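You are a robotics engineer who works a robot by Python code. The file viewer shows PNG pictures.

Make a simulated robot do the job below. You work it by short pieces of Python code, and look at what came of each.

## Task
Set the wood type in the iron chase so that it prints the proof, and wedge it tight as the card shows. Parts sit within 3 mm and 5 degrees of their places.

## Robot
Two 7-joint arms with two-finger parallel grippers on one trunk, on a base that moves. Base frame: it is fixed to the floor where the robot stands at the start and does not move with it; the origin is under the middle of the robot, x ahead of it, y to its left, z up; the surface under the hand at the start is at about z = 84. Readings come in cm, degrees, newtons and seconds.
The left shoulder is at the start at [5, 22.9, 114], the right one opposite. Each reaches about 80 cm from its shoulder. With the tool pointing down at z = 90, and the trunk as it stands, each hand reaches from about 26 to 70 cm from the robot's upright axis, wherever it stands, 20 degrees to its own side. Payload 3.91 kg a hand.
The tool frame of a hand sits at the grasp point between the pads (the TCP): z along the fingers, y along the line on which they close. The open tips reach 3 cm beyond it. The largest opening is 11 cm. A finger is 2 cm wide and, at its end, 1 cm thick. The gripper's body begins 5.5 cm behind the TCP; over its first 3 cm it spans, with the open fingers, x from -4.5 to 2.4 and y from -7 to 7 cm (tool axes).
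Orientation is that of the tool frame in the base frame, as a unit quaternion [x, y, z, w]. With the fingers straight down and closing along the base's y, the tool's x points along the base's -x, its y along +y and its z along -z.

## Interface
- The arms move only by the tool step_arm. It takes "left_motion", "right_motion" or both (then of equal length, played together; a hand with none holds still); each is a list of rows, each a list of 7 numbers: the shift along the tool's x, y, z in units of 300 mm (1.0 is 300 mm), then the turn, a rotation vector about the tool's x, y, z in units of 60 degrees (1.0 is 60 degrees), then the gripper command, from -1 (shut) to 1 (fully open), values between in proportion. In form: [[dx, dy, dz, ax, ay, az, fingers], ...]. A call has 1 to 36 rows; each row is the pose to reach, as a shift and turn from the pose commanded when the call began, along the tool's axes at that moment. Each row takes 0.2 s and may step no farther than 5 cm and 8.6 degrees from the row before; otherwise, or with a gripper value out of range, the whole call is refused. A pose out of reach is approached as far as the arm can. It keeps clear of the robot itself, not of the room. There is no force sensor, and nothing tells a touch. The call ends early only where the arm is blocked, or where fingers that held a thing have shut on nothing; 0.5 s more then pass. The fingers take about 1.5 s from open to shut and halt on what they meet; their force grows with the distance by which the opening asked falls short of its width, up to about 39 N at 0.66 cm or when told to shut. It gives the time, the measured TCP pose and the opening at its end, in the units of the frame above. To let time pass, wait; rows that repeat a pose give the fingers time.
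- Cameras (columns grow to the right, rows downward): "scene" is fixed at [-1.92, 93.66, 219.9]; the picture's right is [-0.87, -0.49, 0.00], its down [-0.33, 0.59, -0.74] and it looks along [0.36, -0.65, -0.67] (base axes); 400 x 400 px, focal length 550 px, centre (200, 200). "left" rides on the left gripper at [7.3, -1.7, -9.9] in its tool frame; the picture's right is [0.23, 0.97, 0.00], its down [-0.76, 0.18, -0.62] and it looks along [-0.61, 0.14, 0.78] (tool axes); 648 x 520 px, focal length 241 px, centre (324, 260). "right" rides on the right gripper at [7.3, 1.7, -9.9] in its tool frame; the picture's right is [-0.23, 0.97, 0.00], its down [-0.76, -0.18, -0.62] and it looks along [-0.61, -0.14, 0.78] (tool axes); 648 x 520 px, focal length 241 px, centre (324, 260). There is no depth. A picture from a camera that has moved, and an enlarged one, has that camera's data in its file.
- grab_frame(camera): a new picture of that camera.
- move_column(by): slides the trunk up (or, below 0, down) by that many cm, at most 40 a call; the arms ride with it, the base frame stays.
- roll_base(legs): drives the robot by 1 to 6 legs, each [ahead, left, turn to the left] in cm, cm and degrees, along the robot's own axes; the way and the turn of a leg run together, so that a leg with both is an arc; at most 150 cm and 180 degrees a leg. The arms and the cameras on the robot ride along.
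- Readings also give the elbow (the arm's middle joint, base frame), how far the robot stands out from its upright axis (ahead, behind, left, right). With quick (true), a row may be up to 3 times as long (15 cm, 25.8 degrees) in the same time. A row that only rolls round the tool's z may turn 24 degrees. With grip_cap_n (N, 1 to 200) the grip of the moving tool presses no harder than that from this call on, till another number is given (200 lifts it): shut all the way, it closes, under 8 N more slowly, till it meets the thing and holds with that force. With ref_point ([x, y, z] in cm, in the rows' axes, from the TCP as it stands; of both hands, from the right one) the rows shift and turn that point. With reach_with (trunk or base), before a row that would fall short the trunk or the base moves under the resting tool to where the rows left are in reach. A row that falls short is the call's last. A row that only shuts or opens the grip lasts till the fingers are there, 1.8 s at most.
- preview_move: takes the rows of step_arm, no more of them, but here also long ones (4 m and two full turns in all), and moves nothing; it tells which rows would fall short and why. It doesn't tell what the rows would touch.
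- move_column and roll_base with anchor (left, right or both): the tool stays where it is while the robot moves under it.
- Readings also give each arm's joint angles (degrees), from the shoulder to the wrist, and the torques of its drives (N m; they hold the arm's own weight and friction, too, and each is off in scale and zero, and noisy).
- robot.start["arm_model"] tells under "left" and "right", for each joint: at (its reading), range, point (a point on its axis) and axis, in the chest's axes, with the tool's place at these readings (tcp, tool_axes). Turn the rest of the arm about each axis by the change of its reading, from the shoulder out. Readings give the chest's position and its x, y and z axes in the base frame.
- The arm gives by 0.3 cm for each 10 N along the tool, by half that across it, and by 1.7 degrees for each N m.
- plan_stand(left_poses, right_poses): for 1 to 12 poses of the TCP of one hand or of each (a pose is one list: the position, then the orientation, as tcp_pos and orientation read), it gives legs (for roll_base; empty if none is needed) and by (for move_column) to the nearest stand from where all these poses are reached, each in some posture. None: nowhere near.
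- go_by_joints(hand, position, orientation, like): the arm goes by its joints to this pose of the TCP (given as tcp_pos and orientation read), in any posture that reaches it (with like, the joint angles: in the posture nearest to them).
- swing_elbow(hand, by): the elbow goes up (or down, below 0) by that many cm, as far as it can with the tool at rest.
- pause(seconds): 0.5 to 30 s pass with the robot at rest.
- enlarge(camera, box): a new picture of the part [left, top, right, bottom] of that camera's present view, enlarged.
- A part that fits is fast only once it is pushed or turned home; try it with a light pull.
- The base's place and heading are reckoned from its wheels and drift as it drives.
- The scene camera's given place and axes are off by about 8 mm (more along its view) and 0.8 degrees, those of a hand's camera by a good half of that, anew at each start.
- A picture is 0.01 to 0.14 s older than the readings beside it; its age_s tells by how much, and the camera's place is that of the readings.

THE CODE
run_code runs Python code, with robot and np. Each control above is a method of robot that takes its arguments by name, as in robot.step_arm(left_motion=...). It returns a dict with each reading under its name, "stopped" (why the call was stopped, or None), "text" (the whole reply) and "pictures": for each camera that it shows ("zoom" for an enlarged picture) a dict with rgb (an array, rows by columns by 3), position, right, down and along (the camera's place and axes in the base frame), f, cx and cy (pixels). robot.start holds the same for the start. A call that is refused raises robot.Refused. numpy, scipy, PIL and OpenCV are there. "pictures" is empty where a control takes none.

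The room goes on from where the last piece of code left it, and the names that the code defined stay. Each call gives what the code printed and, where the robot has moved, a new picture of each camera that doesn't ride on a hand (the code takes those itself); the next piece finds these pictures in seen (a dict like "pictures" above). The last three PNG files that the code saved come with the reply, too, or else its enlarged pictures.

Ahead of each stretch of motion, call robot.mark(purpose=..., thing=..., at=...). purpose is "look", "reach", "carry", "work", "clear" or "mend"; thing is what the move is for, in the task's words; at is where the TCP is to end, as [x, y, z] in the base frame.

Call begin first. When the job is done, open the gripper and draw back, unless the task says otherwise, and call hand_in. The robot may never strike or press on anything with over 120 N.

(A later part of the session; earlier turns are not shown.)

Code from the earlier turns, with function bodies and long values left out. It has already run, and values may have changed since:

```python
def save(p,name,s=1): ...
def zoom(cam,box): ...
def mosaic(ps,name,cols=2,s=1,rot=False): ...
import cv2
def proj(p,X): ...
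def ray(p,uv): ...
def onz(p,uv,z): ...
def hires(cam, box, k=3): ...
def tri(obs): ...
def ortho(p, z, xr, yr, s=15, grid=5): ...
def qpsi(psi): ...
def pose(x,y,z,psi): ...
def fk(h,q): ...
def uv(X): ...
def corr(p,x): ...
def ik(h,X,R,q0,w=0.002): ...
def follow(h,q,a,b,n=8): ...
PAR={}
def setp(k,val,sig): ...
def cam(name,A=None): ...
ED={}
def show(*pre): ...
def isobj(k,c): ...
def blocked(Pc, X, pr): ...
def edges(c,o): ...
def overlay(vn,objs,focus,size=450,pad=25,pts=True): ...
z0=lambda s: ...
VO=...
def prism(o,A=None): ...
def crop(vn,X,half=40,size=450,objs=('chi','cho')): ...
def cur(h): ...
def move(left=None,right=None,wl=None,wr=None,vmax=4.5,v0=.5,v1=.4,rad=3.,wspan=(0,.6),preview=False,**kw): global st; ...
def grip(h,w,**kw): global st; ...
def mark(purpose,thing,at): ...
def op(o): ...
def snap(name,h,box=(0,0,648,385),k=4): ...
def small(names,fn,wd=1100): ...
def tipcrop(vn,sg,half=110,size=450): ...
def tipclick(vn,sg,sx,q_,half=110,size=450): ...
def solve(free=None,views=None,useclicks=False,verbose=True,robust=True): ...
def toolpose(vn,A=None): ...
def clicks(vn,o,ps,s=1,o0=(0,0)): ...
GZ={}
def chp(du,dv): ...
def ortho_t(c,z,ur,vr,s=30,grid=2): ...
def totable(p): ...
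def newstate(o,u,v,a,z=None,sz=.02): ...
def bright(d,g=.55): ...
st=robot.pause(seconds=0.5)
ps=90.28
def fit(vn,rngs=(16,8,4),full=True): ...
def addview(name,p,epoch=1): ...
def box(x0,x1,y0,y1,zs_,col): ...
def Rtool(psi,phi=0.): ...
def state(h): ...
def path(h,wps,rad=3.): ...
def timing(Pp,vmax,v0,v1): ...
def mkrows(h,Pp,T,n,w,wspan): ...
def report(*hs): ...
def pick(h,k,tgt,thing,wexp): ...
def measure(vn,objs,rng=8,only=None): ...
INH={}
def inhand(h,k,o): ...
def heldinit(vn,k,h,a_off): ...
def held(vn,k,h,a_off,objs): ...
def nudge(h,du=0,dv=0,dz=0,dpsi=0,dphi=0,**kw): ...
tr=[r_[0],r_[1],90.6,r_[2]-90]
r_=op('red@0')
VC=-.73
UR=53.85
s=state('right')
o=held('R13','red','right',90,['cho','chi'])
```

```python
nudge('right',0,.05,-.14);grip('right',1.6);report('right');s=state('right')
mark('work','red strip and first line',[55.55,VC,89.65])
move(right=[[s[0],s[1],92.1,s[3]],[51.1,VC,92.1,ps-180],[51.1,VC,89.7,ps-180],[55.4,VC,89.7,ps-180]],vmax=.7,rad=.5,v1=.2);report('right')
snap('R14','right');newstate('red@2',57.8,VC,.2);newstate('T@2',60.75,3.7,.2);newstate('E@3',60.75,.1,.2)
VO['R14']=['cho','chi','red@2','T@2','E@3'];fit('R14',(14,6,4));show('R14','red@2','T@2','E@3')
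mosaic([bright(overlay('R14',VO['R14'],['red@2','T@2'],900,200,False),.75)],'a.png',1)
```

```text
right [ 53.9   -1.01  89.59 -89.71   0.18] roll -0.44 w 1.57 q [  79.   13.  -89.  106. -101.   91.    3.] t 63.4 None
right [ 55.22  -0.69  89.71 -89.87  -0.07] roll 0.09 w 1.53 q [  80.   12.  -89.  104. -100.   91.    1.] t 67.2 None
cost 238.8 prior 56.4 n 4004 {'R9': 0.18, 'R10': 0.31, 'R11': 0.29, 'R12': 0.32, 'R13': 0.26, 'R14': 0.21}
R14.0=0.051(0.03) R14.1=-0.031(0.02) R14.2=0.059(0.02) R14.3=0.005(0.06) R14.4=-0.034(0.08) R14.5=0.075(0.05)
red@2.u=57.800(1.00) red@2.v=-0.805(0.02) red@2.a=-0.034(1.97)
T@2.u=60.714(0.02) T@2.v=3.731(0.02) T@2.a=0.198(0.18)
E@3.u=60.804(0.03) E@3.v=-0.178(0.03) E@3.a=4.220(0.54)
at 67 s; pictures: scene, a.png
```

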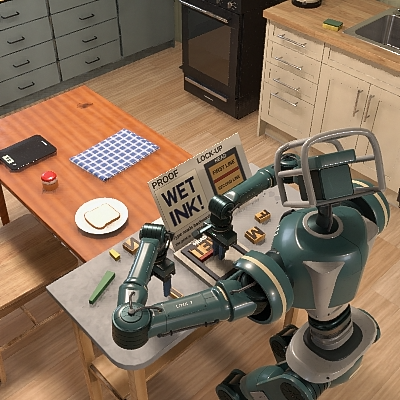

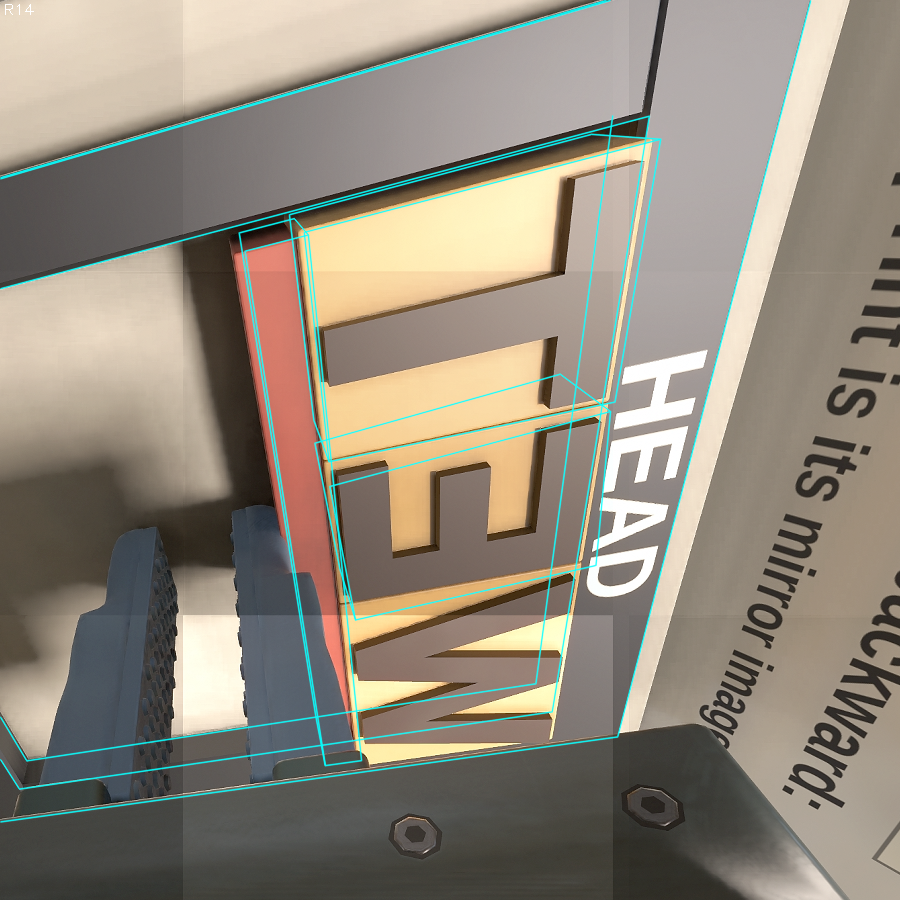

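```python
for o in('red@2','T@2','E@3'): ED.pop(('R14',o),None)
solve()
def fit(vn,rngs=(14,6,4)):
    own=[o for o in VO[vn] if '@' in o and not o.endswith('@0')]+[vn]
    for rng in rngs:
        measure(vn,VO[vn],rng);solve(free=lambda k:k.split('.')[0] in own,views=[vn],verbose=rng==rngs[-1])
def tcp_for(tip,psi,phi=0,dx=0):
    X=np.array(tip,float)+Rtool(psi)@[dx,0,0]-Rtool(psi,phi)@[0,0,3];return [*X,psi,phi]
x_=op('X@0');i_=op('I@0');s=state('right')
tr=tcp_for([x_[0],x_[1],88.5],x_[2]-90,22,-.6)
tl=tcp_for([i_[0],i_[1],87.6],i_[2]+90,0,-.3)
wr_=[[s[0]-.6,s[1],s[2]+.3,s[3]],[s[0]-.6,s[1],96,s[3]],[62,-42.5,97,tr[3],22],[tr[0],tr[1],95,tr[3],22],tr]
wl_=[[tl[0],tl[1],95,tl[3]],tl]
move(left=wl_,right=wr_,preview=True,rad=5)
mark('reach','wood type I',tl)
move(left=wl_,right=wr_,wr=6.8,wspan=(.3,.7),rad=5);report()
snap('R15','right');VO['R15']=z0('X');fit('R15');show('R15')
snap('L9','left');VO['L9']=z0('I K');fit('L9');show('L9')
mosaic([overlay('R15',VO['R15'],['X@0'],600,500),overlay('L9',VO['L9'],['I@0'],600,200),dict(rgb=cv2.resize(zoom('scene',[220,110,310,200])['rgb'],(600,600)))],'a.png',3)
```

```text
cost 237.3 prior 56.0 n 3976 {'R9': 0.18, 'R10': 0.31, 'R11': 0.29, 'R12': 0.31, 'R13': 0.26, 'R14': 0.17}
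18 rows: every row is in reach
left [53.74 19.63 90.81 95.84 -0.09] roll -0.07 w 6.89 q [  99.   61. -109.  128.  -94.   79.  -17.] t 71.3 None
right [ 73.14 -41.55  91.26 -95.81  21.97] roll -0.08 w 6.73 q [ 75.  55. -74.  63. -78.  85. -79.] t 71.3 None
cost 2.2 prior 4.0 n 46 {'R15': 0.22}
R15.0=-0.035(0.03) R15.1=0.148(0.03) R15.2=0.023(0.04) R15.3=0.112(0.09) R15.4=0.028(0.09) R15.5=-0.034(0.09)
cost 4.1 prior 4.9 n 60 {'L9': 0.33}
L9.0=-0.004(0.03) L9.1=-0.168(0.02) L9.2=0.012(0.03) L9.3=-0.120(0.08) L9.4=-0.043(0.08) L9.5=0.055(0.05)
at 71 s; pictures: scene, a.png
```

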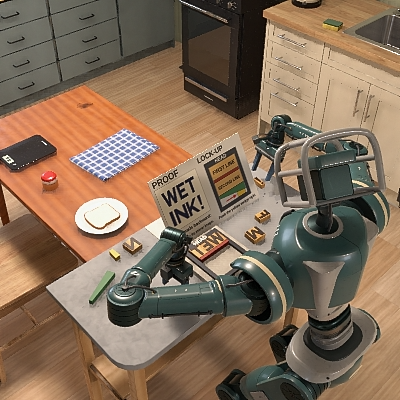

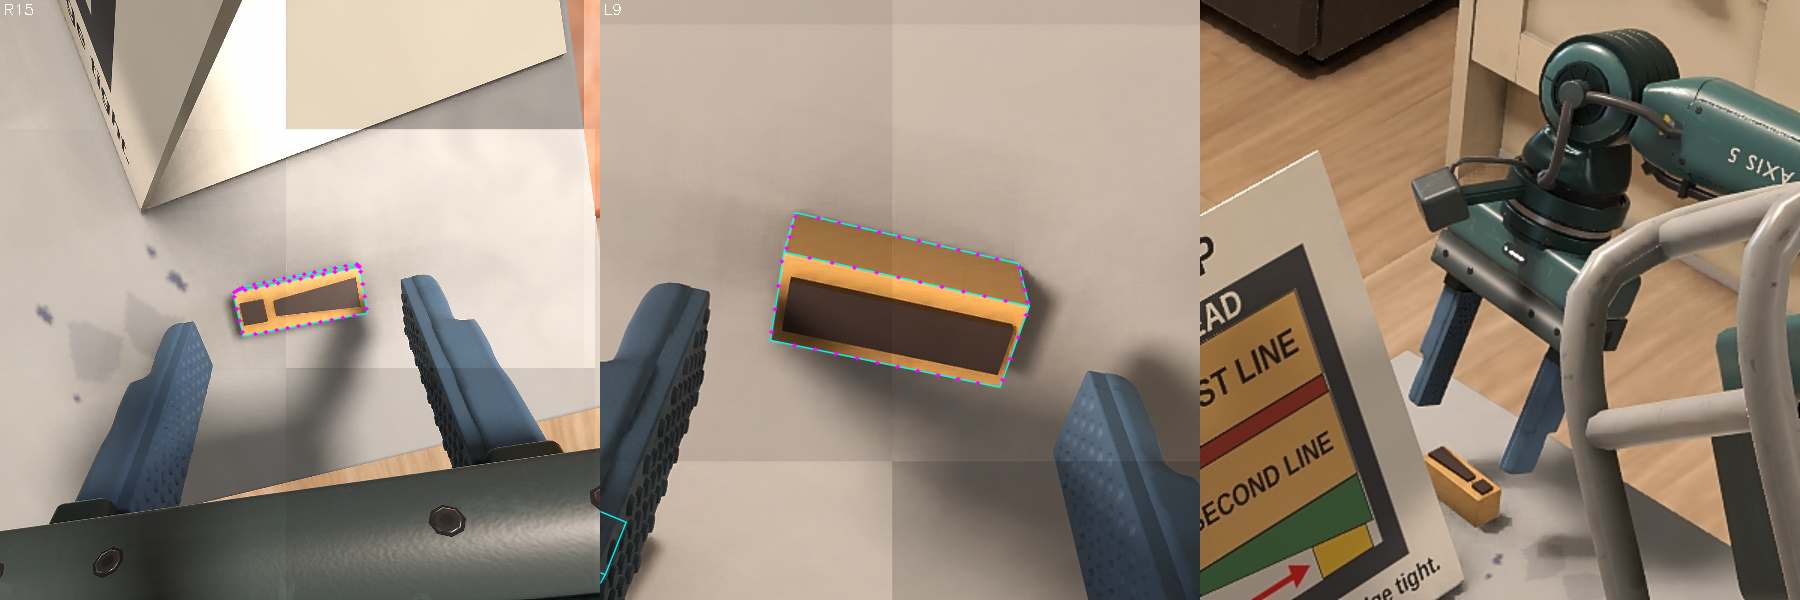

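```python
def voff(vn): return np.array([PAR[f'{vn}.{i}'] for i in range(3)]+[0,0])
U2=52.7
tl=np.array(tcp_for([i_[0],i_[1],84.4],i_[2]+90,0,-.3))-voff('L9')
if pick('left','I',tl,'wood type I',4.9):
    inhand('left','I','I@0');s=state('left');mark('carry','wood type I',[U2,-5.9,89.6])
    move(left=[[s[0],s[1],94.5,s[3]],[U2,-5.4,95,ps],[U2,-5.4,88.3+GZ['I'],ps]],rad=4);report('left')
    o=held('L10','I','left',-90,['cho','chi']);fit('L10');show('L10',o)
    mosaic([bright(overlay('L10',VO['L10'],[o],700,350),.75)],'a.png',1)
```

```text
left [53.95 20.18 87.48 95.84  0.25] roll 0.06 w 4.89 q [  94.   61. -111.  126.  -98.   75.  -18.] t 73.7 None
held 3.472338826864089
in hand [0.555 0.05  3.475]
left [52.61 -5.49 91.55 90.29 -0.07] roll 0.09 w 4.89 q [  96.   11. -103.  109.  -88.   77.    7.] t 76.5 None
cost 3.1 prior 6.4 n 56 {'L10': 0.24}
L10.0=0.015(0.03) L10.1=-0.018(0.02) L10.2=-0.169(0.02) L10.3=-0.152(0.08) L10.4=-0.009(0.08) L10.5=-0.003(0.07)
I@L10.u=52.719(0.02) I@L10.v=-6.001(0.03) I@L10.z=88.137(0.04) I@L10.a=0.312(0.18)
at 77 s; pictures: scene, a.png
```

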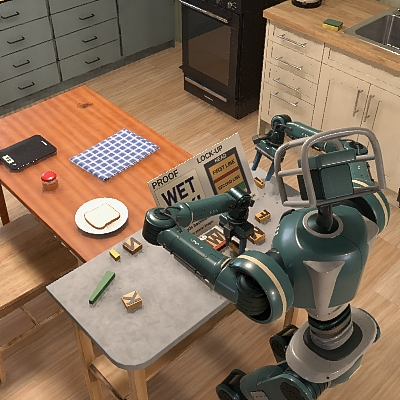

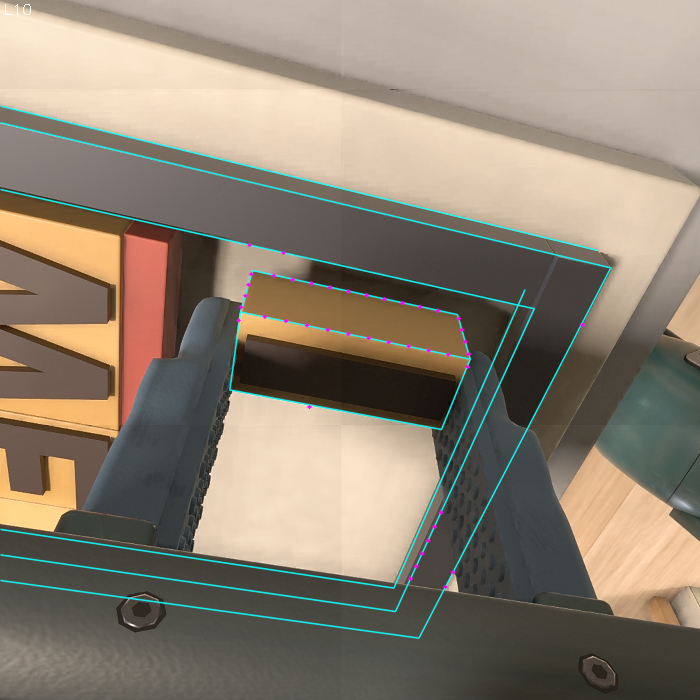

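```python
s=state('left');move(left=[s+[0,.05,-1.6,0,0],s+[0,-.3,-1.92,0,0]],vmax=.7,v0=.3,v1=.15,rad=.15);report('left')
o=held('L11','I','left',-90,['cho','chi']);fit('L11');show('L11',o)
mosaic([bright(overlay('L11',VO['L11'],[o],500,200,False),.75)],'a.png',1)
```

```text
left [52.58 -5.49 89.65 90.29 -0.07] roll 0.09 w 4.89 q [  95.   10. -104.  108.  -90.   76.    8.] t 77.6 None
cost 0.7 prior 3.4 n 33 {'L11': 0.12}
L11.0=0.102(0.03) L11.1=0.016(0.03) L11.2=-0.057(0.02) L11.3=-0.040(0.08) L11.4=-0.098(0.09) L11.5=-0.022(0.08)
I@L11.u=52.644(0.02) I@L11.v=-6.151(0.03) I@L11.z=86.230(0.04) I@L11.a=0.306(0.20)
at 78 s; pictures: scene, a.png
```

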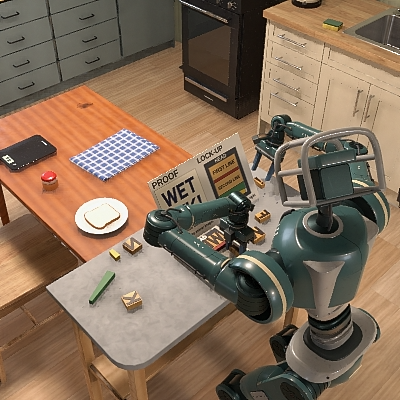

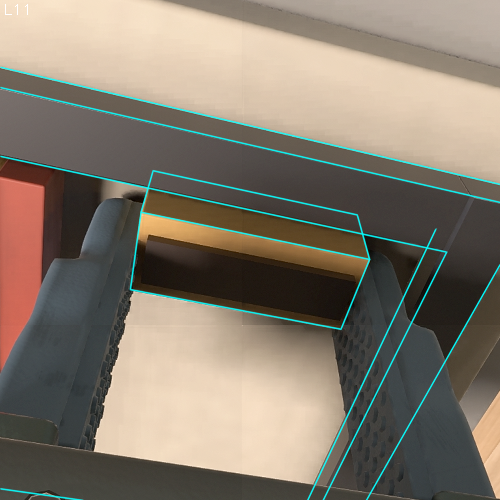

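```python
mark('clear','wood type I',[52.6,-5.5,95]);grip('left',5.6);s=state('left');n_=op('N@0')
tl=tcp_for([n_[0],n_[1],88],n_[2]+90,12,-.2)
tr=np.array(tcp_for([x_[0],x_[1],84.65],x_[2]-90,22,-.2))-voff('R15')
wl_=[[s[0],s[1],96,s[3]],[63,19,97,tl[3],12],[tl[0],tl[1],95,tl[3],12],tl]
move(left=wl_,preview=True,rad=5)
mark('reach','wood type N',tl);move(left=wl_,wl=6.8,wspan=(.3,.7),rad=5)
snap('L12','left');VO['L12']=z0('N yellow green');fit('L12');show('L12')
if pick('right','X',tr,'wood type !',4.9):
    inhand('right','X','X@0');s=state('right');tr=tcp_for([U2,4.1,88.4+.65],ps-180,22,0);mark('carry','wood type !',[U2,3.6,89.6])
    move(right=[[s[0],s[1]-.5,94.5,s[3],22],[60,-42,95,s[3],22],[tr[0],tr[1],95,tr[3],22],tr],rad=5);report()
    o=held('R16','X','right',90,['cho','chi']);fit('R16');show('R16',o)
    mosaic([bright(overlay('R16',VO['R16'],[o],700,350),.75),overlay('L12',VO['L12'],['N@0'],700,300)],'a.png',2)
```

```text
16 rows: every row is in reach
cost 6.4 prior 0.9 n 98 {'L12': 0.23}
L12.0=-0.020(0.03) L12.1=0.010(0.02) L12.2=0.064(0.02) L12.3=-0.001(0.08) L12.4=-0.004(0.09) L12.5=-0.067(0.06)
right [ 73.1  -41.52  87.42 -96.27  21.94] roll 0.1 w 4.88 q [ 71.  54. -74.  62. -78.  81. -80.] t 83.9 None
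held 3.4123388268640866
in hand [0.13  0.05  3.731]
left [79.63 17.08 91.11 95.31 12.07] roll -0.17 w 6.74 q [ 89.  29. -97.  56. -76.  77. -59.] t 88.1 None
right [ 52.62   3.03  91.61 -89.68  21.85] roll -0.12 w 4.88 q [  76.   19.  -84.  114. -103.   74.    4.] t 88.1 None
cost 10.1 prior 4.7 n 74 {'R16': 0.37}
R16.0=0.026(0.03) R16.1=0.117(0.02) R16.2=0.119(0.02) R16.3=0.003(0.07) R16.4=-0.074(0.08) R16.5=-0.010(0.07)
X@R16.u=52.669(0.02) X@R16.v=4.444(0.01) X@R16.z=88.147(0.05) X@R16.a=0.438(0.15)
at 88 s; pictures: scene, a.png
```

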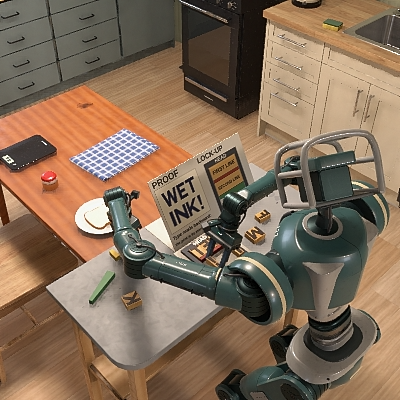

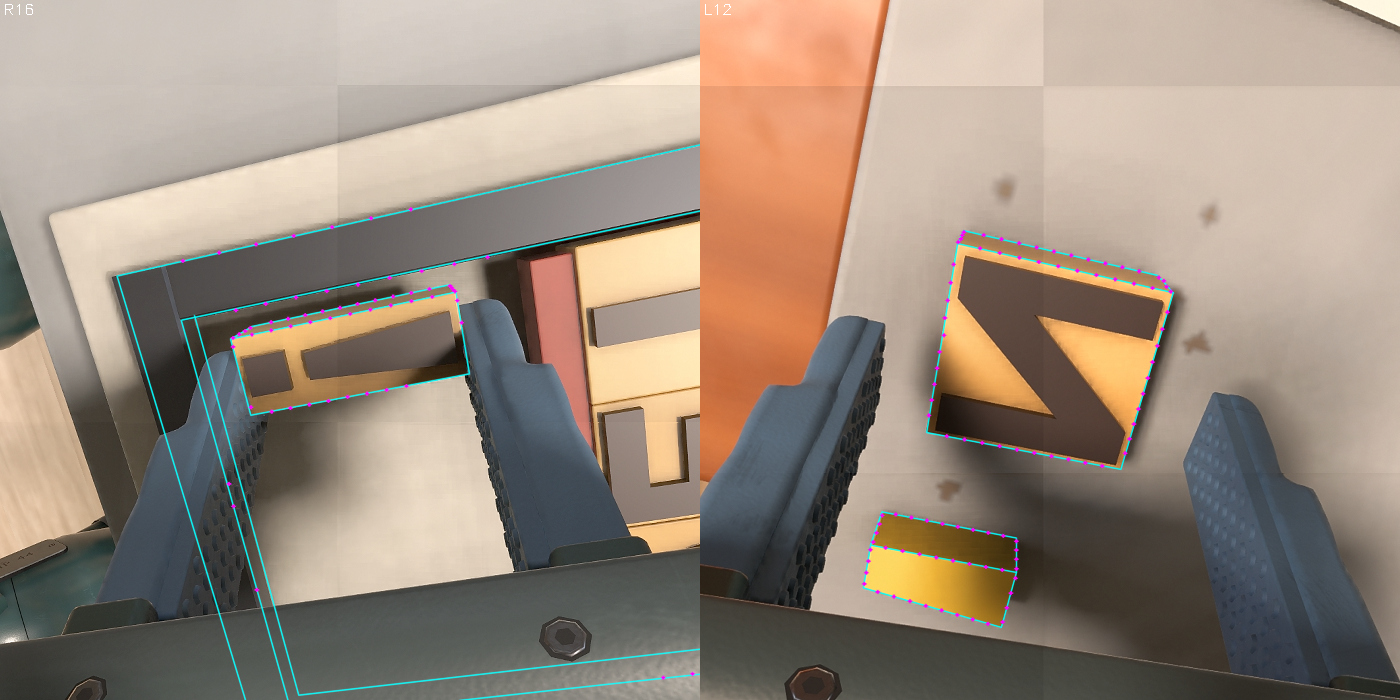

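```python
s=state('right');move(right=[s+[0,0,-1.6,0,.1],s+[0,.45,-1.97,0,.1]],vmax=.7,v0=.3,v1=.15,rad=.15);report('right')
o=held('R17','X','right',90,['cho','chi']);fit('R17');show('R17',o)
mosaic([bright(overlay('R17',VO['R17'],[o],600,200,False),.75)],'a.png',1)
```

```text
right [ 52.75   3.32  89.72 -89.75  22.14] roll 0.23 w 4.88 q [  74.   18.  -86.  113. -106.   73.    3.] t 89.2 None
cost 6.9 prior 6.0 n 61 {'R17': 0.35}
R17.0=0.009(0.03) R17.1=0.034(0.02) R17.2=-0.118(0.02) R17.3=0.212(0.07) R17.4=0.030(0.08) R17.5=0.118(0.06)
X@R17.u=52.842(0.02) X@R17.v=4.839(0.01) X@R17.z=86.206(0.05) X@R17.a=0.436(0.16)
at 89 s; pictures: scene, a.png
```

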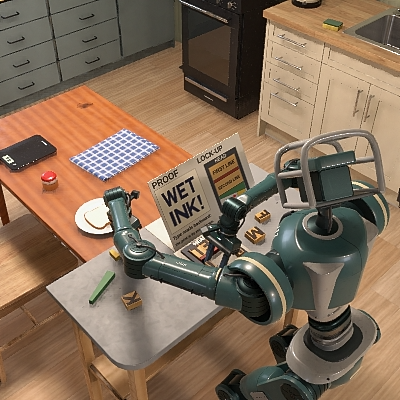

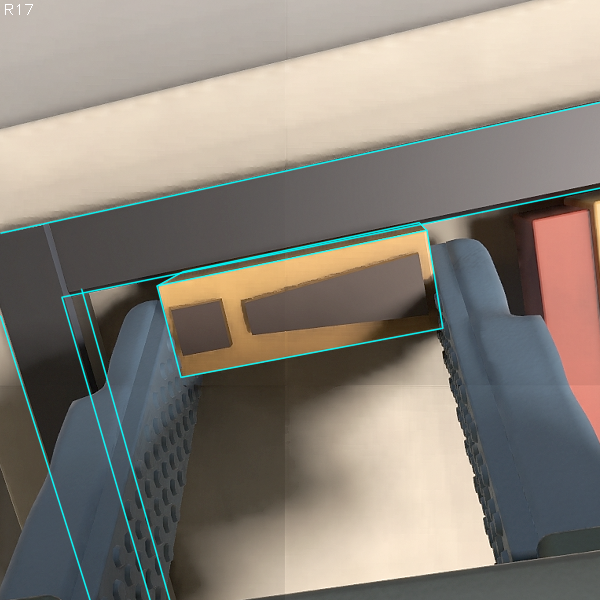

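```python
mark('clear','wood type !',[50,-28,100]);grip('right',5.6);s=state('right')
move(right=[[s[0],s[1]-.5,96,s[3],22],[50,-28,100,0,0]],rad=4)
tl=np.array(tcp_for([n_[0],n_[1],84.6],n_[2]+90,12,0))-voff('L12')
if pick('left','N',tl,'wood type N',4.9):
    inhand('left','N','N@0');s=state('left');tl=tcp_for([U2,-2.2,88.8+.6],ps,12,0);mark('carry','wood type N',[U2,-2.2,89.7])
    move(left=[[s[0],s[1]+.5,94.5,s[3],12],[63,17.5,95,s[3],12],[tl[0],tl[1],95.5,tl[3],12],tl],rad=5);report()
    o=held('L13','N','left',-90,['cho','chi']);newstate('I@2',52.65,-6.16,.3);VO['L13'].append('I@2');fit('L13');show('L13',o,'I@2')
    snap('R18','right');newstate('X@2',52.8,4.84,.3);VO['R18']=['cho','chi','M@0'];fit('R18');show('R18')
    mosaic([bright(overlay('L13',VO['L13'],[o],700,300),.75),bright(overlay('R18',['chi',o,'I@2','X@2'],['chi'],700,30),.75)],'a.png',2)
```

```text
left [79.4  17.24 87.3  95.31 12.07] roll -0.17 w 4.9 q [ 86.  28. -98.  55. -77.  73. -60.] t 95.9 None
held 3.292338826864082
in hand [-0.007  0.05   3.366]
left [52.84 -1.53 92.49 90.43 11.69] roll 0.2 w 4.9 q [  95.   27. -100.  120.  -90.   69.    3.] t 99.4 None
right [ 50.15 -27.83 100.21   0.21   0.11] roll -0.02 w 5.55 q [  84.   68.  -70.  135.  -81.  102. -113.] t 99.4 None
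cost 7.9 prior 2.7 n 126 {'L13': 0.25}
L13.0=0.061(0.03) L13.1=0.051(0.02) L13.2=0.048(0.01) L13.3=-0.076(0.07) L13.4=-0.097(0.08) L13.5=-0.008(0.04)
N@L13.u=52.907(0.01) N@L13.v=-2.152(0.01) N@L13.z=89.211(0.03) N@L13.a=0.341(0.15)
I@2.u=52.660(0.01) I@2.v=-6.180(0.01) I@2.a=0.044(0.15)
cost 2.2 prior 3.1 n 91 {'R18': 0.2}
R18.0=-0.046(0.03) R18.1=0.099(0.03) R18.2=0.034(0.03) R18.3=0.154(0.06) R18.4=0.004(0.06) R18.5=0.040(0.05)
at 99 s; pictures: scene, a.png
```

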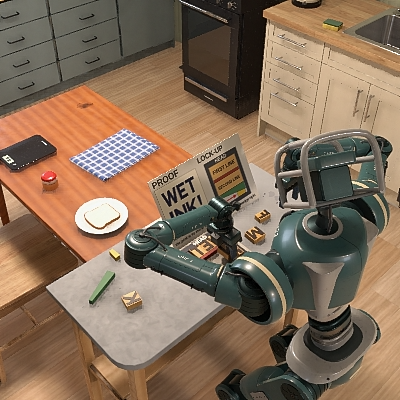

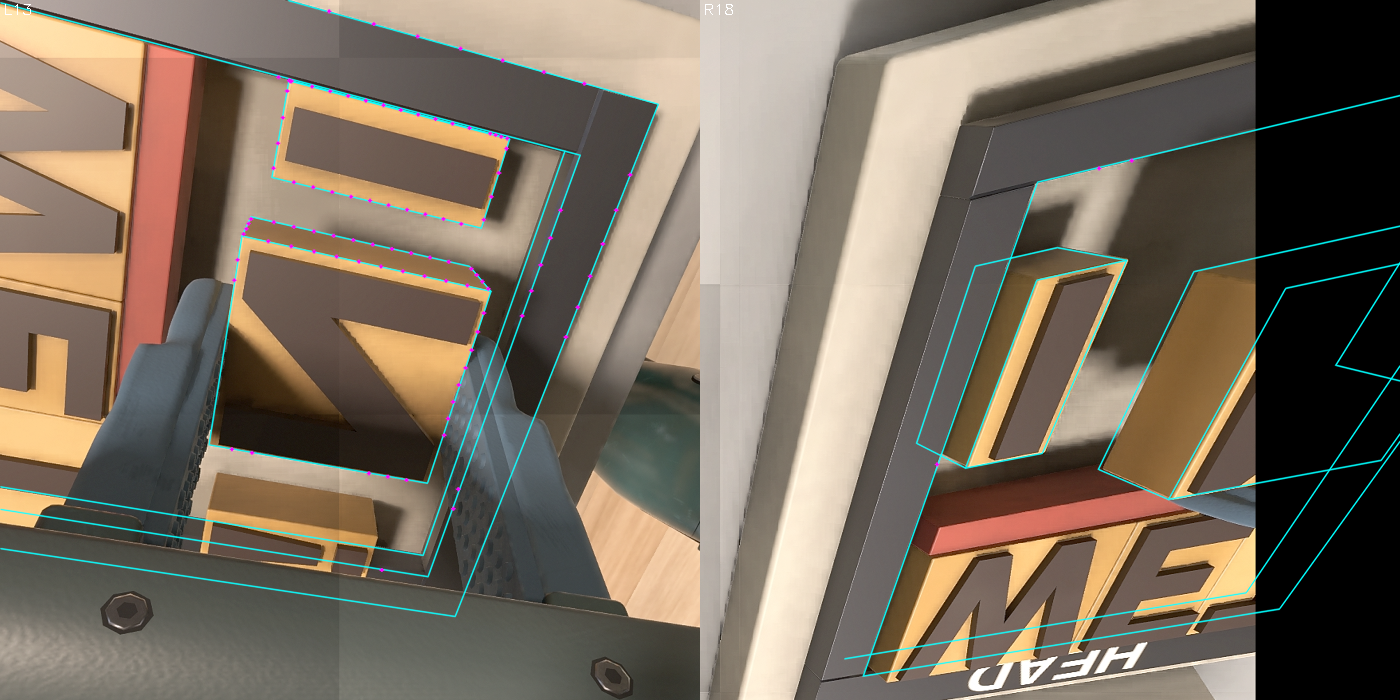

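```python
s=state('left');move(left=[s+[-.2,-.3,-2.65,-.1,.3],s+[-.2,-.9,-3.0,-.1,.3]],vmax=1.2,v0=.4,v1=.15,rad=.3);report('left')
o=held('L14','N','left',-90,['cho','chi']);fit('L14');show('L14',o)
mosaic([bright(overlay('L14',VO['L14']+['I@2','X@2'],[o],600,300,False),.75)],'a.png',1)
```

```text
left [52.52 -2.39 89.52 90.21 11.89] roll -0.11 w 4.9 q [  92.   25. -103.  119.  -96.   67.    5.] t 100.6 None
cost 3.4 prior 4.0 n 56 {'L14': 0.11}
L14.0=0.050(0.03) L14.1=-0.114(0.02) L14.2=-0.078(0.01) L14.3=-0.036(0.07) L14.4=-0.042(0.08) L14.5=0.009(0.04)
N@L14.u=52.604(0.02) N@L14.v=-3.138(0.03) N@L14.z=86.170(0.04) N@L14.a=0.097(0.22)
at 101 s; pictures: scene, a.png
```

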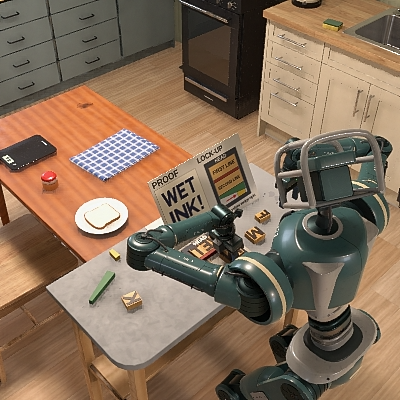

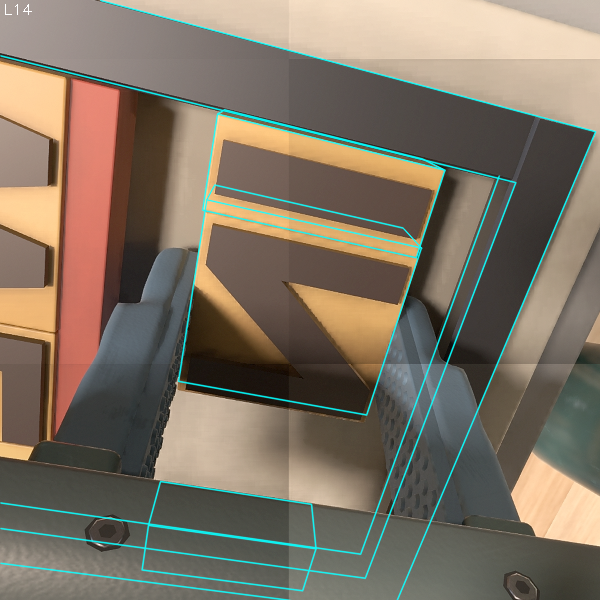

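```python
ED.pop(('L14',o))
mark('clear','wood type N',[52.6,-2.3,95]);grip('left',5.6);s=state('left');k_=op('K@0')
tl=tcp_for([k_[0],k_[1],87.7],k_[2]+90)
wl_=[[s[0],s[1]+.2,96,s[3],12],[tl[0],tl[1],95.5,tl[3],0],tl]
move(left=wl_,preview=True,rad=4)
mark('reach','wood type K',tl);move(left=wl_,wl=6.8,wspan=(.3,.7),rad=4);report('left')
snap('L15','left');VO['L15']=z0('K green');fit('L15');show('L15')
S2=zoom('scene',[190,220,257,287])
mosaic([overlay('L15',VO['L15'],['K@0'],500,300),dict(rgb=cv2.resize(S2['rgb'],(500,500)))],'a.png',2)
```

```text
20 rows: every row is in reach
left [ 61.58  30.76  90.54 -12.68  -0.08] roll 0.14 w 6.8 q [  93.   68. -101.  107.  -91.   82. -154.] t 105.6 None
cost 3.0 prior 0.7 n 65 {'L15': 0.13}
L15.0=0.013(0.02) L15.1=0.050(0.03) L15.2=0.034(0.03) L15.3=0.046(0.09) L15.4=-0.017(0.07) L15.5=-0.024(0.09)
at 106 s; pictures: scene, a.png
```

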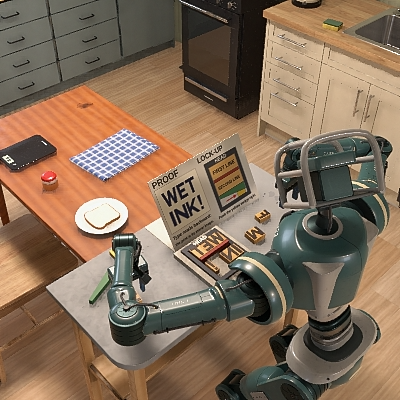

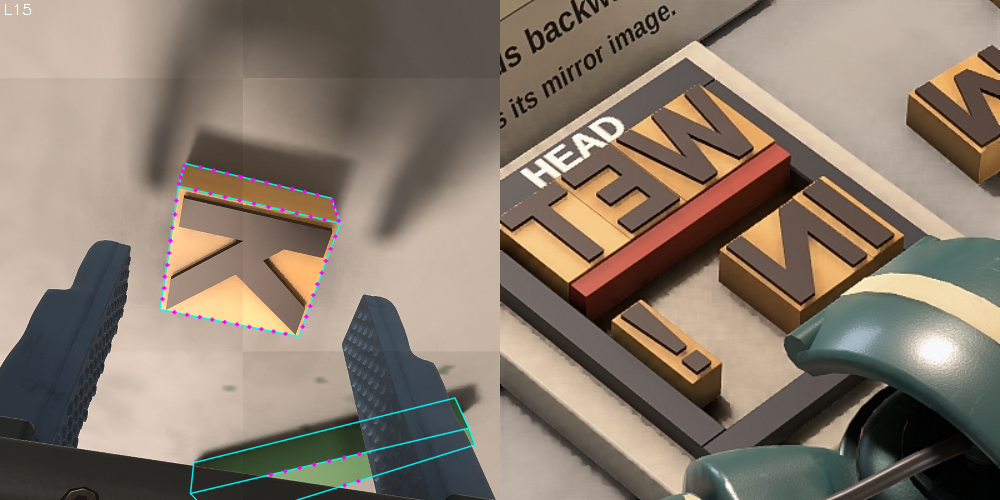

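```python
_prism1=prism
def prism(o,A=None):
    A=A or PAR;p=_prism1(o,A)
    if o+'.t' in A:
        c=p[4:].mean(0);p=(p-c)@cv2.Rodrigues(np.array([np.radians(A[o+'.t']),0,0]))[0].T+c
    return p
tl=np.array(tcp_for([k_[0],k_[1],84.42],k_[2]+90))-voff('L15')
if pick('left','K',tl,'wood type K',4.9):
    inhand('left','K','K@0');s=state('left');tl=tcp_for([U2,2.15+INH['K'][0],89.0+GZ['K']-3],ps,-9,0);mark('carry','wood type K',[U2,1.7,89.6])
    move(left=[[s[0],s[1],94.5,s[3],0],[tl[0],tl[1],95.5,tl[3],-9],tl],rad=4);report('left')
    o=held('L16','K','left',-90,['cho','chi']);setp(o+'.t',-state('left')[4],.3);newstate('N@2',52.62,-2.9,.2);VO['L16']+=['N@2','X@2'];fit('L16');show('L16',o,'N@2','X@2')
    print(prism(o)[4:])
    mosaic([bright(overlay('L16',VO['L16'],[o],800,300),.75)],'a.png',1)
```

```text
left [ 61.14  31.03  87.5  -12.68   0.13] roll -0.39 w 4.87 q [  89.   68. -102.  106.  -94.   78. -154.] t 107.8 None
held 3.492338826864085
in hand [-0.237  0.05   3.492]
left [52.56  1.43 92.45 90.14 -8.66] roll -0.22 w 4.87 q [ 95.  20. -99. 116. -88.  90.   6.] t 112.0 None
cost 5.5 prior 1.8 n 132 {'L16': 0.13}
L16.0=0.016(0.03) L16.1=-0.028(0.02) L16.2=0.015(0.01) L16.3=-0.025(0.06) L16.4=-0.060(0.07) L16.5=0.050(0.06)
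K@L16.u=52.638(0.01) K@L16.v=2.127(0.02) K@L16.z=88.925(0.02) K@L16.a=0.087(0.16) K@L16.t=8.826(0.18)
N@2.u=52.608(0.01) N@2.v=-2.899(0.01) N@2.a=0.097(0.14)
X@2.u=52.800(1.00) X@2.v=4.840(1.00) X@2.a=0.300(5.00)
[[55.123  4.297 89.262]
 [55.13  -0.036 88.589]
 [50.153 -0.043 88.588]
 [50.146  4.289 89.261]]
at 112 s; pictures: scene, a.png
```

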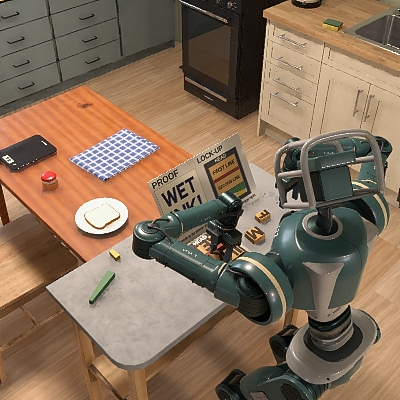

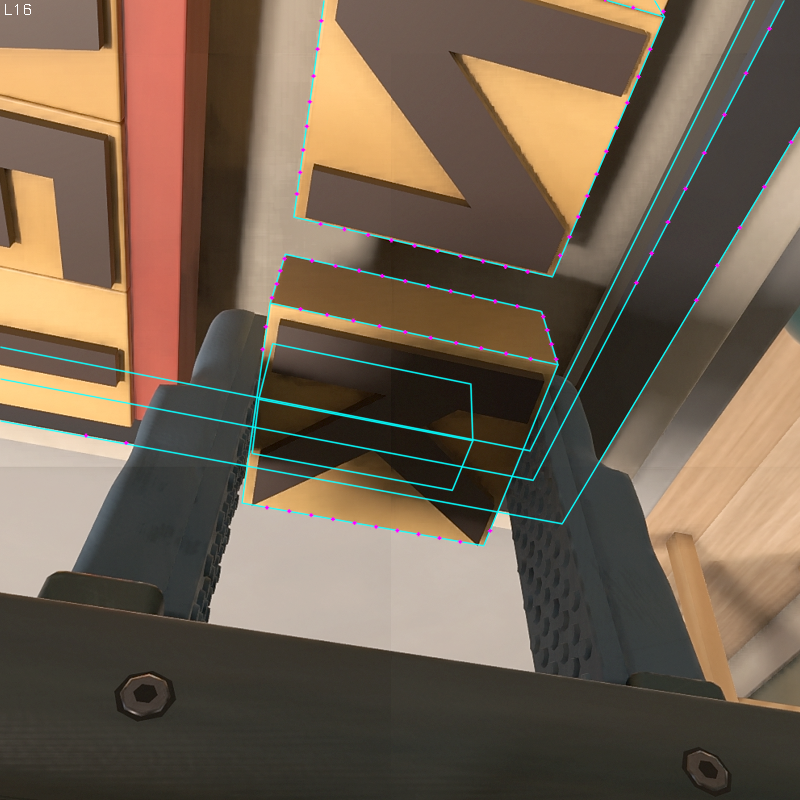

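```python
p,R=toolpose('L16');eK=R.T@(prism(o)[5:7].mean(0)-p)
def by_point(X,e_,psi,phi,vn): return np.r_[np.array(X,float)-Rtool(psi,phi)@e_,psi,phi]-voff(vn)
move(left=[by_point([52.65,-.25,88.05],eK,90.2,-8.7,'L16'),by_point([52.65,-.62,87.9],eK,90.2,-8.7,'L16'),by_point([52.65,-.6,87.5],eK,90.2,.1,'L16')],vmax=1.,v0=.2,v1=.3,rad=.08);report('left')
o=held('L17','K','left',-90,['cho','chi']);setp(o+'.t',-state('left')[4],2);fit('L17');show('L17',o)
print(prism(o)[4:])
mosaic([bright(overlay('L17',VO['L17']+['N@2','X@2'],[o],600,200,False),.75)],'a.png',1)
```

```text
left [52.58  1.42 91.13 90.13 -0.36] roll 0.3 w 4.87 q [ 92.  25. -98. 118. -92.  83.   3.] t 113.9 None
cost 5.0 prior 8.6 n 87 {'L17': 0.32}
L17.0=0.021(0.02) L17.1=-0.077(0.02) L17.2=0.025(0.01) L17.3=0.064(0.06) L17.4=0.041(0.07) L17.5=0.036(0.05)
K@L17.u=52.575(0.02) K@L17.v=1.953(0.02) K@L17.z=87.361(0.03) K@L17.a=-0.032(0.17) K@L17.t=3.629(0.27)
[[55.065  4.139 87.499]
 [55.062 -0.237 87.222]
 [50.085 -0.234 87.222]
 [50.088  4.142 87.5  ]]
at 114 s; pictures: scene, a.png
```

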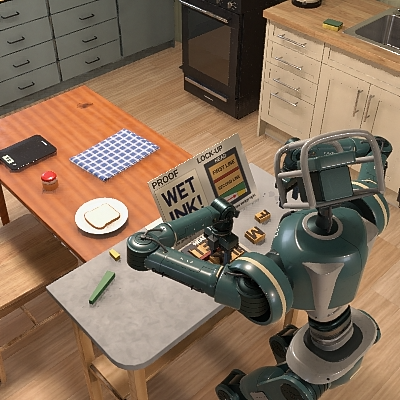

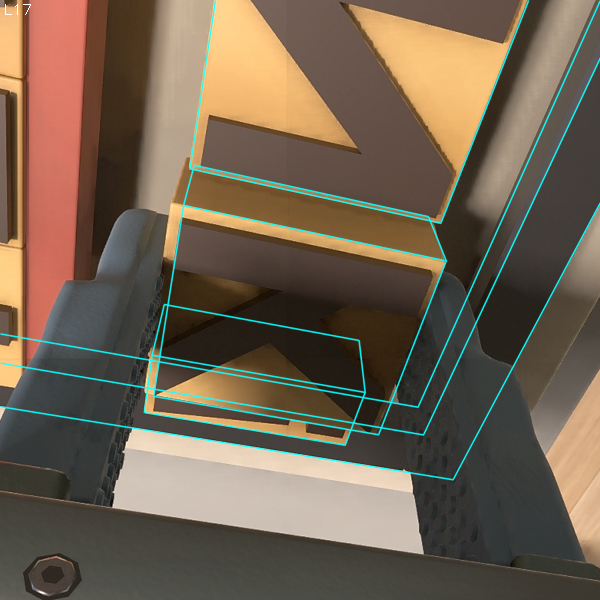

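```python
ED.pop(('L17',o))
def carry_over(o_old,v_old,v_new,o_new):
    c0,c1=cam(v_old),cam(v_new);R0=np.array([c0['right'],c0['down'],c0['along']]);R1=np.array([c1['right'],c1['down'],c1['along']])
    X=(prism(o_old)-c0['position'])@R0.T@R1+c1['position'];c=X[4:].mean(0);e1=X[4]-X[7];e2=X[4]-X[5]
    setp(o_new+'.u',c[0],.05);setp(o_new+'.v',c[1],.05);setp(o_new+'.z',c[2],.05);setp(o_new+'.a',np.degrees(np.arctan2(e1[1],e1[0])),.2);setp(o_new+'.t',np.degrees(np.arcsin(e2[2]/np.linalg.norm(e2))),.3)
    return X
VO['L17']=['cho','chi'];fit('L17');print(carry_over('K@L16','L16','L17',o)[4:])
Rz=zoom('right',[540,170,648,257])
mosaic([bright(overlay('L17',[o,'X@2'],[o],600,100,False),.7),dict(rgb=cv2.resize(zoom('scene',[190,215,257,282])['rgb'],(600,600)))],'a.png',2)
```

```text
cost 1.4 prior 1.3 n 52 {'L17': 0.23}
[[55.226  3.805 87.695]
 [55.231 -0.579 87.657]
 [50.254 -0.584 87.71 ]
 [50.25   3.8   87.748]]
at 114 s; pictures: a.png
```

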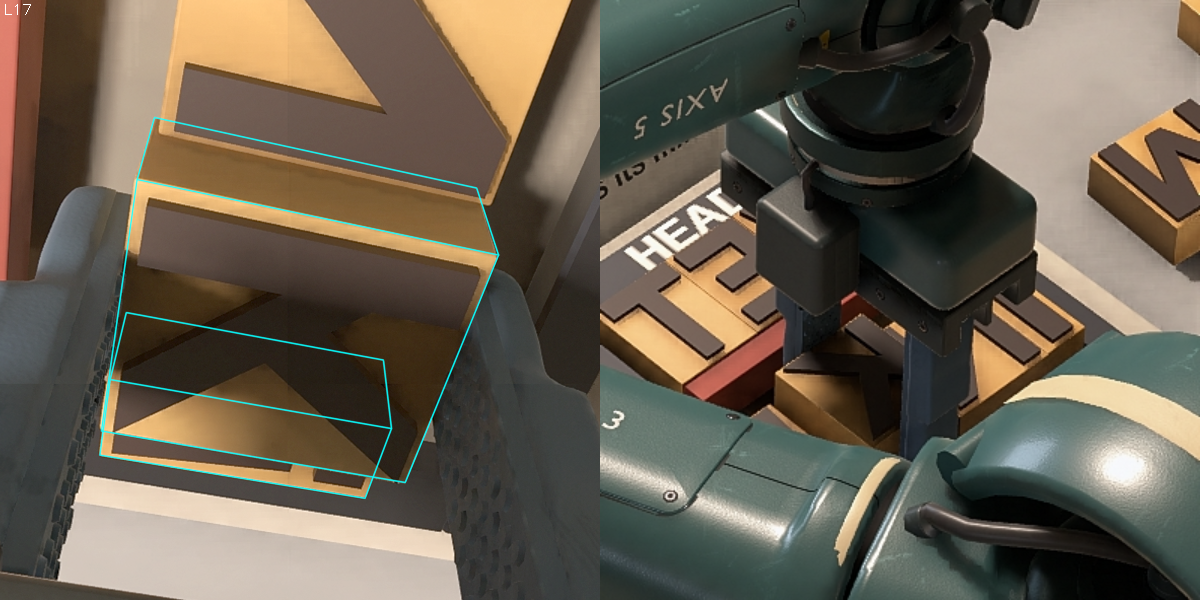

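```python
nudge('left',-.03,.08,-1.53,0,.2,vmax=.6);report('left')
snap('L18','left');VO['L18']=['cho','chi'];fit('L18');print(carry_over('K@L16','L16','L18','K@L18')[4:])
mosaic([bright(overlay('L18',['K@L18','X@2'],['K@L18'],500,150,False),.7)],'a.png',1)
g_=op('green@0');print(g_,op('yellow@0'));show('green.','yellow.','slope')
```

```text
left [52.58  1.42 89.56 90.2   0.14] roll -0.18 w 4.87 q [  90.   25. -100.  119.  -95.   82.    4.] t 114.9 None
cost 2.2 prior 3.4 n 46 {'L18': 0.24}
[[55.146  3.853 86.175]
 [55.156 -0.532 86.167]
 [50.179 -0.544 86.176]
 [50.169  3.841 86.184]]
[71.987 34.805 27.726] [80.481 23.46  93.892]
green.w=12.680(0.03) green.l=1.979(0.02) green.h=1.865(0.02)
yellow.w=4.007(0.05) yellow.l=1.673(0.03) yellow.h=1.845(0.04)
slope=0.128(0.01)
at 115 s; pictures: scene, a.png
```

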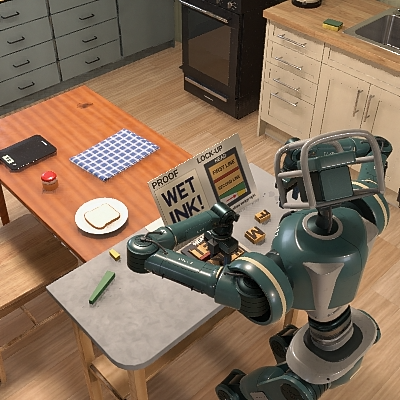

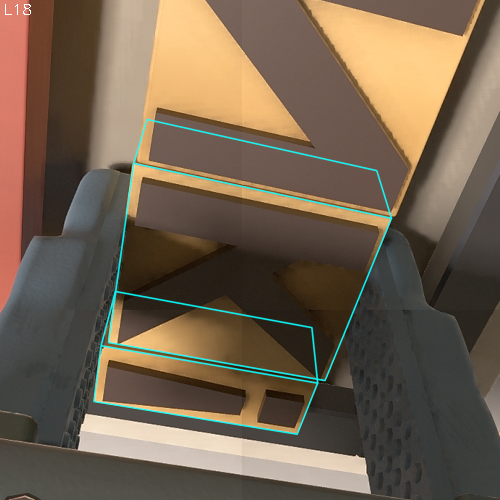

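```python
mark('clear','wood type K',[52.6,1.4,95]);grip('left',5.6);s=state('left')
def local(o,du,dv):
    a=np.radians(PAR[o+'.a']);return op(o)[:2]+[du*np.cos(a)-dv*np.sin(a),du*np.sin(a)+dv*np.cos(a)]
GV=4.2;gp=local('green@0',.064*GV,GV);gpsi=90+g_[2]-3.65
tl=tcp_for([*gp,87.5],gpsi)
wl_=[[s[0],s[1],96,s[3]],[tl[0],tl[1],95.5,tl[3]],tl];wr_=[[48.6,-.65,97,.25],[48.6,-.65,92,.25]]
move(left=wl_,right=wr_,preview=True,rad=4)
mark('reach','green wedge',tl);move(left=wl_,right=wr_,wl=3.6,wr=8.1,wspan=(.35,.7),rad=4);report()
snap('L19','left');VO['L19']=z0('green');fit('L19');show('L19')
snap('R19','right');VO['R19']=['cho','chi'];fit('R19');show('R19')
mosaic([overlay('L19',VO['L19'],['green@0'],700,100),bright(overlay('R19',VO['R19'],['cho'],700,0,False),.75)],'a.png',2)
```

```text
16 rows: every row is in reach
left [ 70.29  38.54  90.63 114.19  -0.17] roll 0.15 w 3.7 q [ 91.  59. -98.  77. -88.  83. -49.] t 119.2 None
right [48.52 -0.69 91.92  0.09  0.  ] roll 0.0 w 8.03 q [ 81.  11. -87. 117. -97.  95. -76.] t 119.2 None
cost 2.8 prior 4.2 n 56 {'L19': 0.36}
L19.0=0.118(0.02) L19.1=-0.036(0.03) L19.2=-0.105(0.02) L19.3=-0.075(0.09) L19.4=-0.061(0.09) L19.5=-0.019(0.05)
cost 7.1 prior 1.9 n 26 {'R19': 0.33}
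R19.0=0.047(0.02) R19.1=0.079(0.03) R19.2=0.043(0.03) R19.3=0.050(0.08) R19.4=-0.032(0.09) R19.5=0.072(0.08)
at 119 s; pictures: scene, a.png
```

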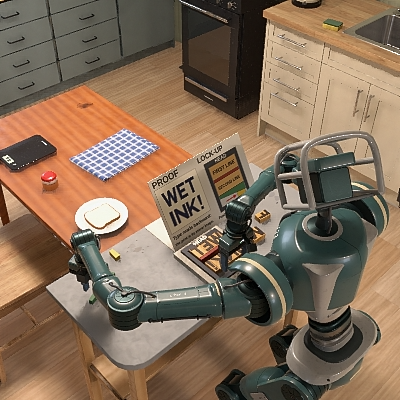

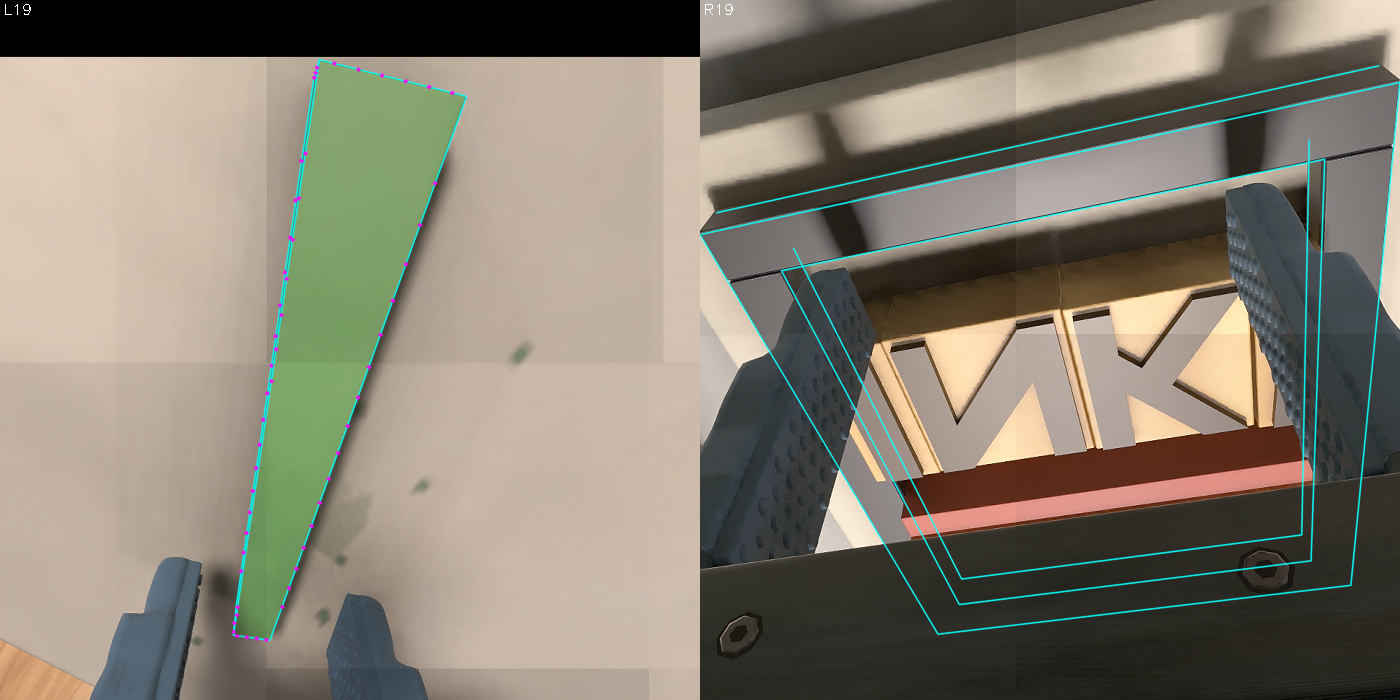

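```python
mark('work','second line of type',[51.45,-.7,90.3])
move(right=[[48.6,-.72,90.6,.25],[49.7,-.72,90.55,.25],[51.45,-.72,90.45,.25]],vmax=.6,v0=.4,v1=.15,rad=.3);report('right');print(st['right_joint torques'])
snap('R20','right');VO['R20']=['cho','chi'];fit('R20');show('R20')
for k,v in(('I',-6.17),('N',-2.89),('K',1.66),('X',4.85)): newstate(k+'@5',54.87,v,.24)
mosaic([bright(overlay('R20',['I@5','N@5','K@5','X@5'],['N@5','K@5'],900,200,False),.75)],'a.png',1)
```

```text
right [51.41 -0.82 90.54  0.21  0.21] roll -0.15 w 8.03 q [ 80.  12. -88. 111. -99.  94. -82.] t 121.2 None
[11.34, 0.93, 6.22, -0.13, -0.46, 0.06, -0.11]
cost 1.8 prior 0.9 n 22 {'R20': 0.08}
R20.0=0.009(0.02) R20.1=-0.045(0.03) R20.2=-0.063(0.02) R20.3=-0.037(0.09) R20.4=0.019(0.09) R20.5=-0.014(0.07)
at 121 s; pictures: scene, a.png
```

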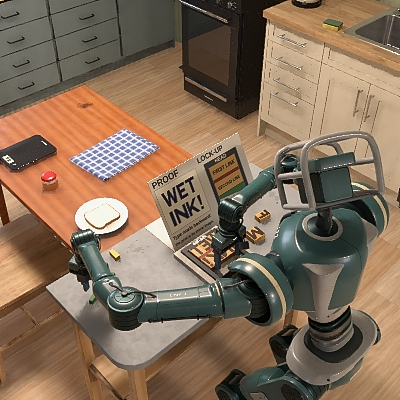

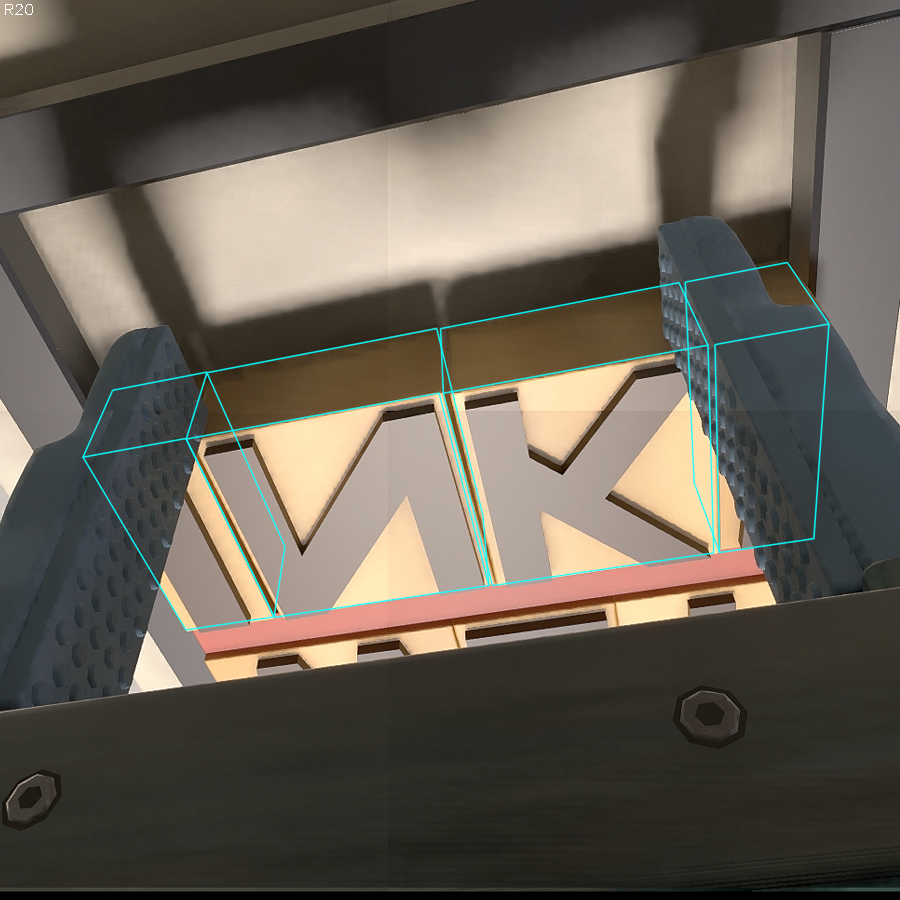

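```python
s=state('right');mark('clear','second line of type',[50,-23,99])
move(right=[[s[0]-.9,s[1],s[2]+.5,s[3]],[s[0]-1,s[1],96,s[3]],[50,-23,99,20]],rad=4)
tl=np.array(tcp_for([*gp,84.35],gpsi))-voff('L19')
ok=pick('left','green',tl,'green wedge',1.45);report('right')
snap('L20','left');newstate('green@1',*op('green@0'),PAR['zt']);VO['L20']=['green@1'];fit('L20',(20,8,4));show('L20','green@1')
snap('R21','right');VO['R21']=['cho','chi','M@0'];fit('R21');show('R21')
mosaic([overlay('L20',VO['L20'],['green@1'],700,100),bright(overlay('R21',[],['cho'],700,0,False),.75)],'a.png',2)
```

```text
left [ 70.26  38.67  87.53 114.19  -0.01] roll 0.16 w 1.43 q [ 88.  59. -99.  76. -88.  79. -49.] t 125.5 None
held 3.522338826864086
right [ 50.1  -23.07  99.08  19.99  -0.35] roll 0.11 w 8.03 q [  84.   58.  -72.  135.  -83.  101. -123.] t 125.5 None
cost 1.2 prior 0.4 n 41 {'L20': 0.33}
L20.0=0.001(0.06) L20.1=-0.000(0.06) L20.2=-0.032(0.05) L20.3=-0.029(0.10) L20.4=0.051(0.09) L20.5=-0.000(0.10)
green@1.u=71.843(0.07) green@1.v=34.921(0.08) green@1.a=28.018(0.12) green@1.z=84.011(0.02)
cost 5.0 prior 2.1 n 92 {'R21': 0.21}
R21.0=-0.041(0.03) R21.1=0.005(0.02) R21.2=-0.077(0.03) R21.3=-0.124(0.05) R21.4=0.072(0.07) R21.5=0.009(0.04)
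at 126 s; pictures: scene, a.png
```

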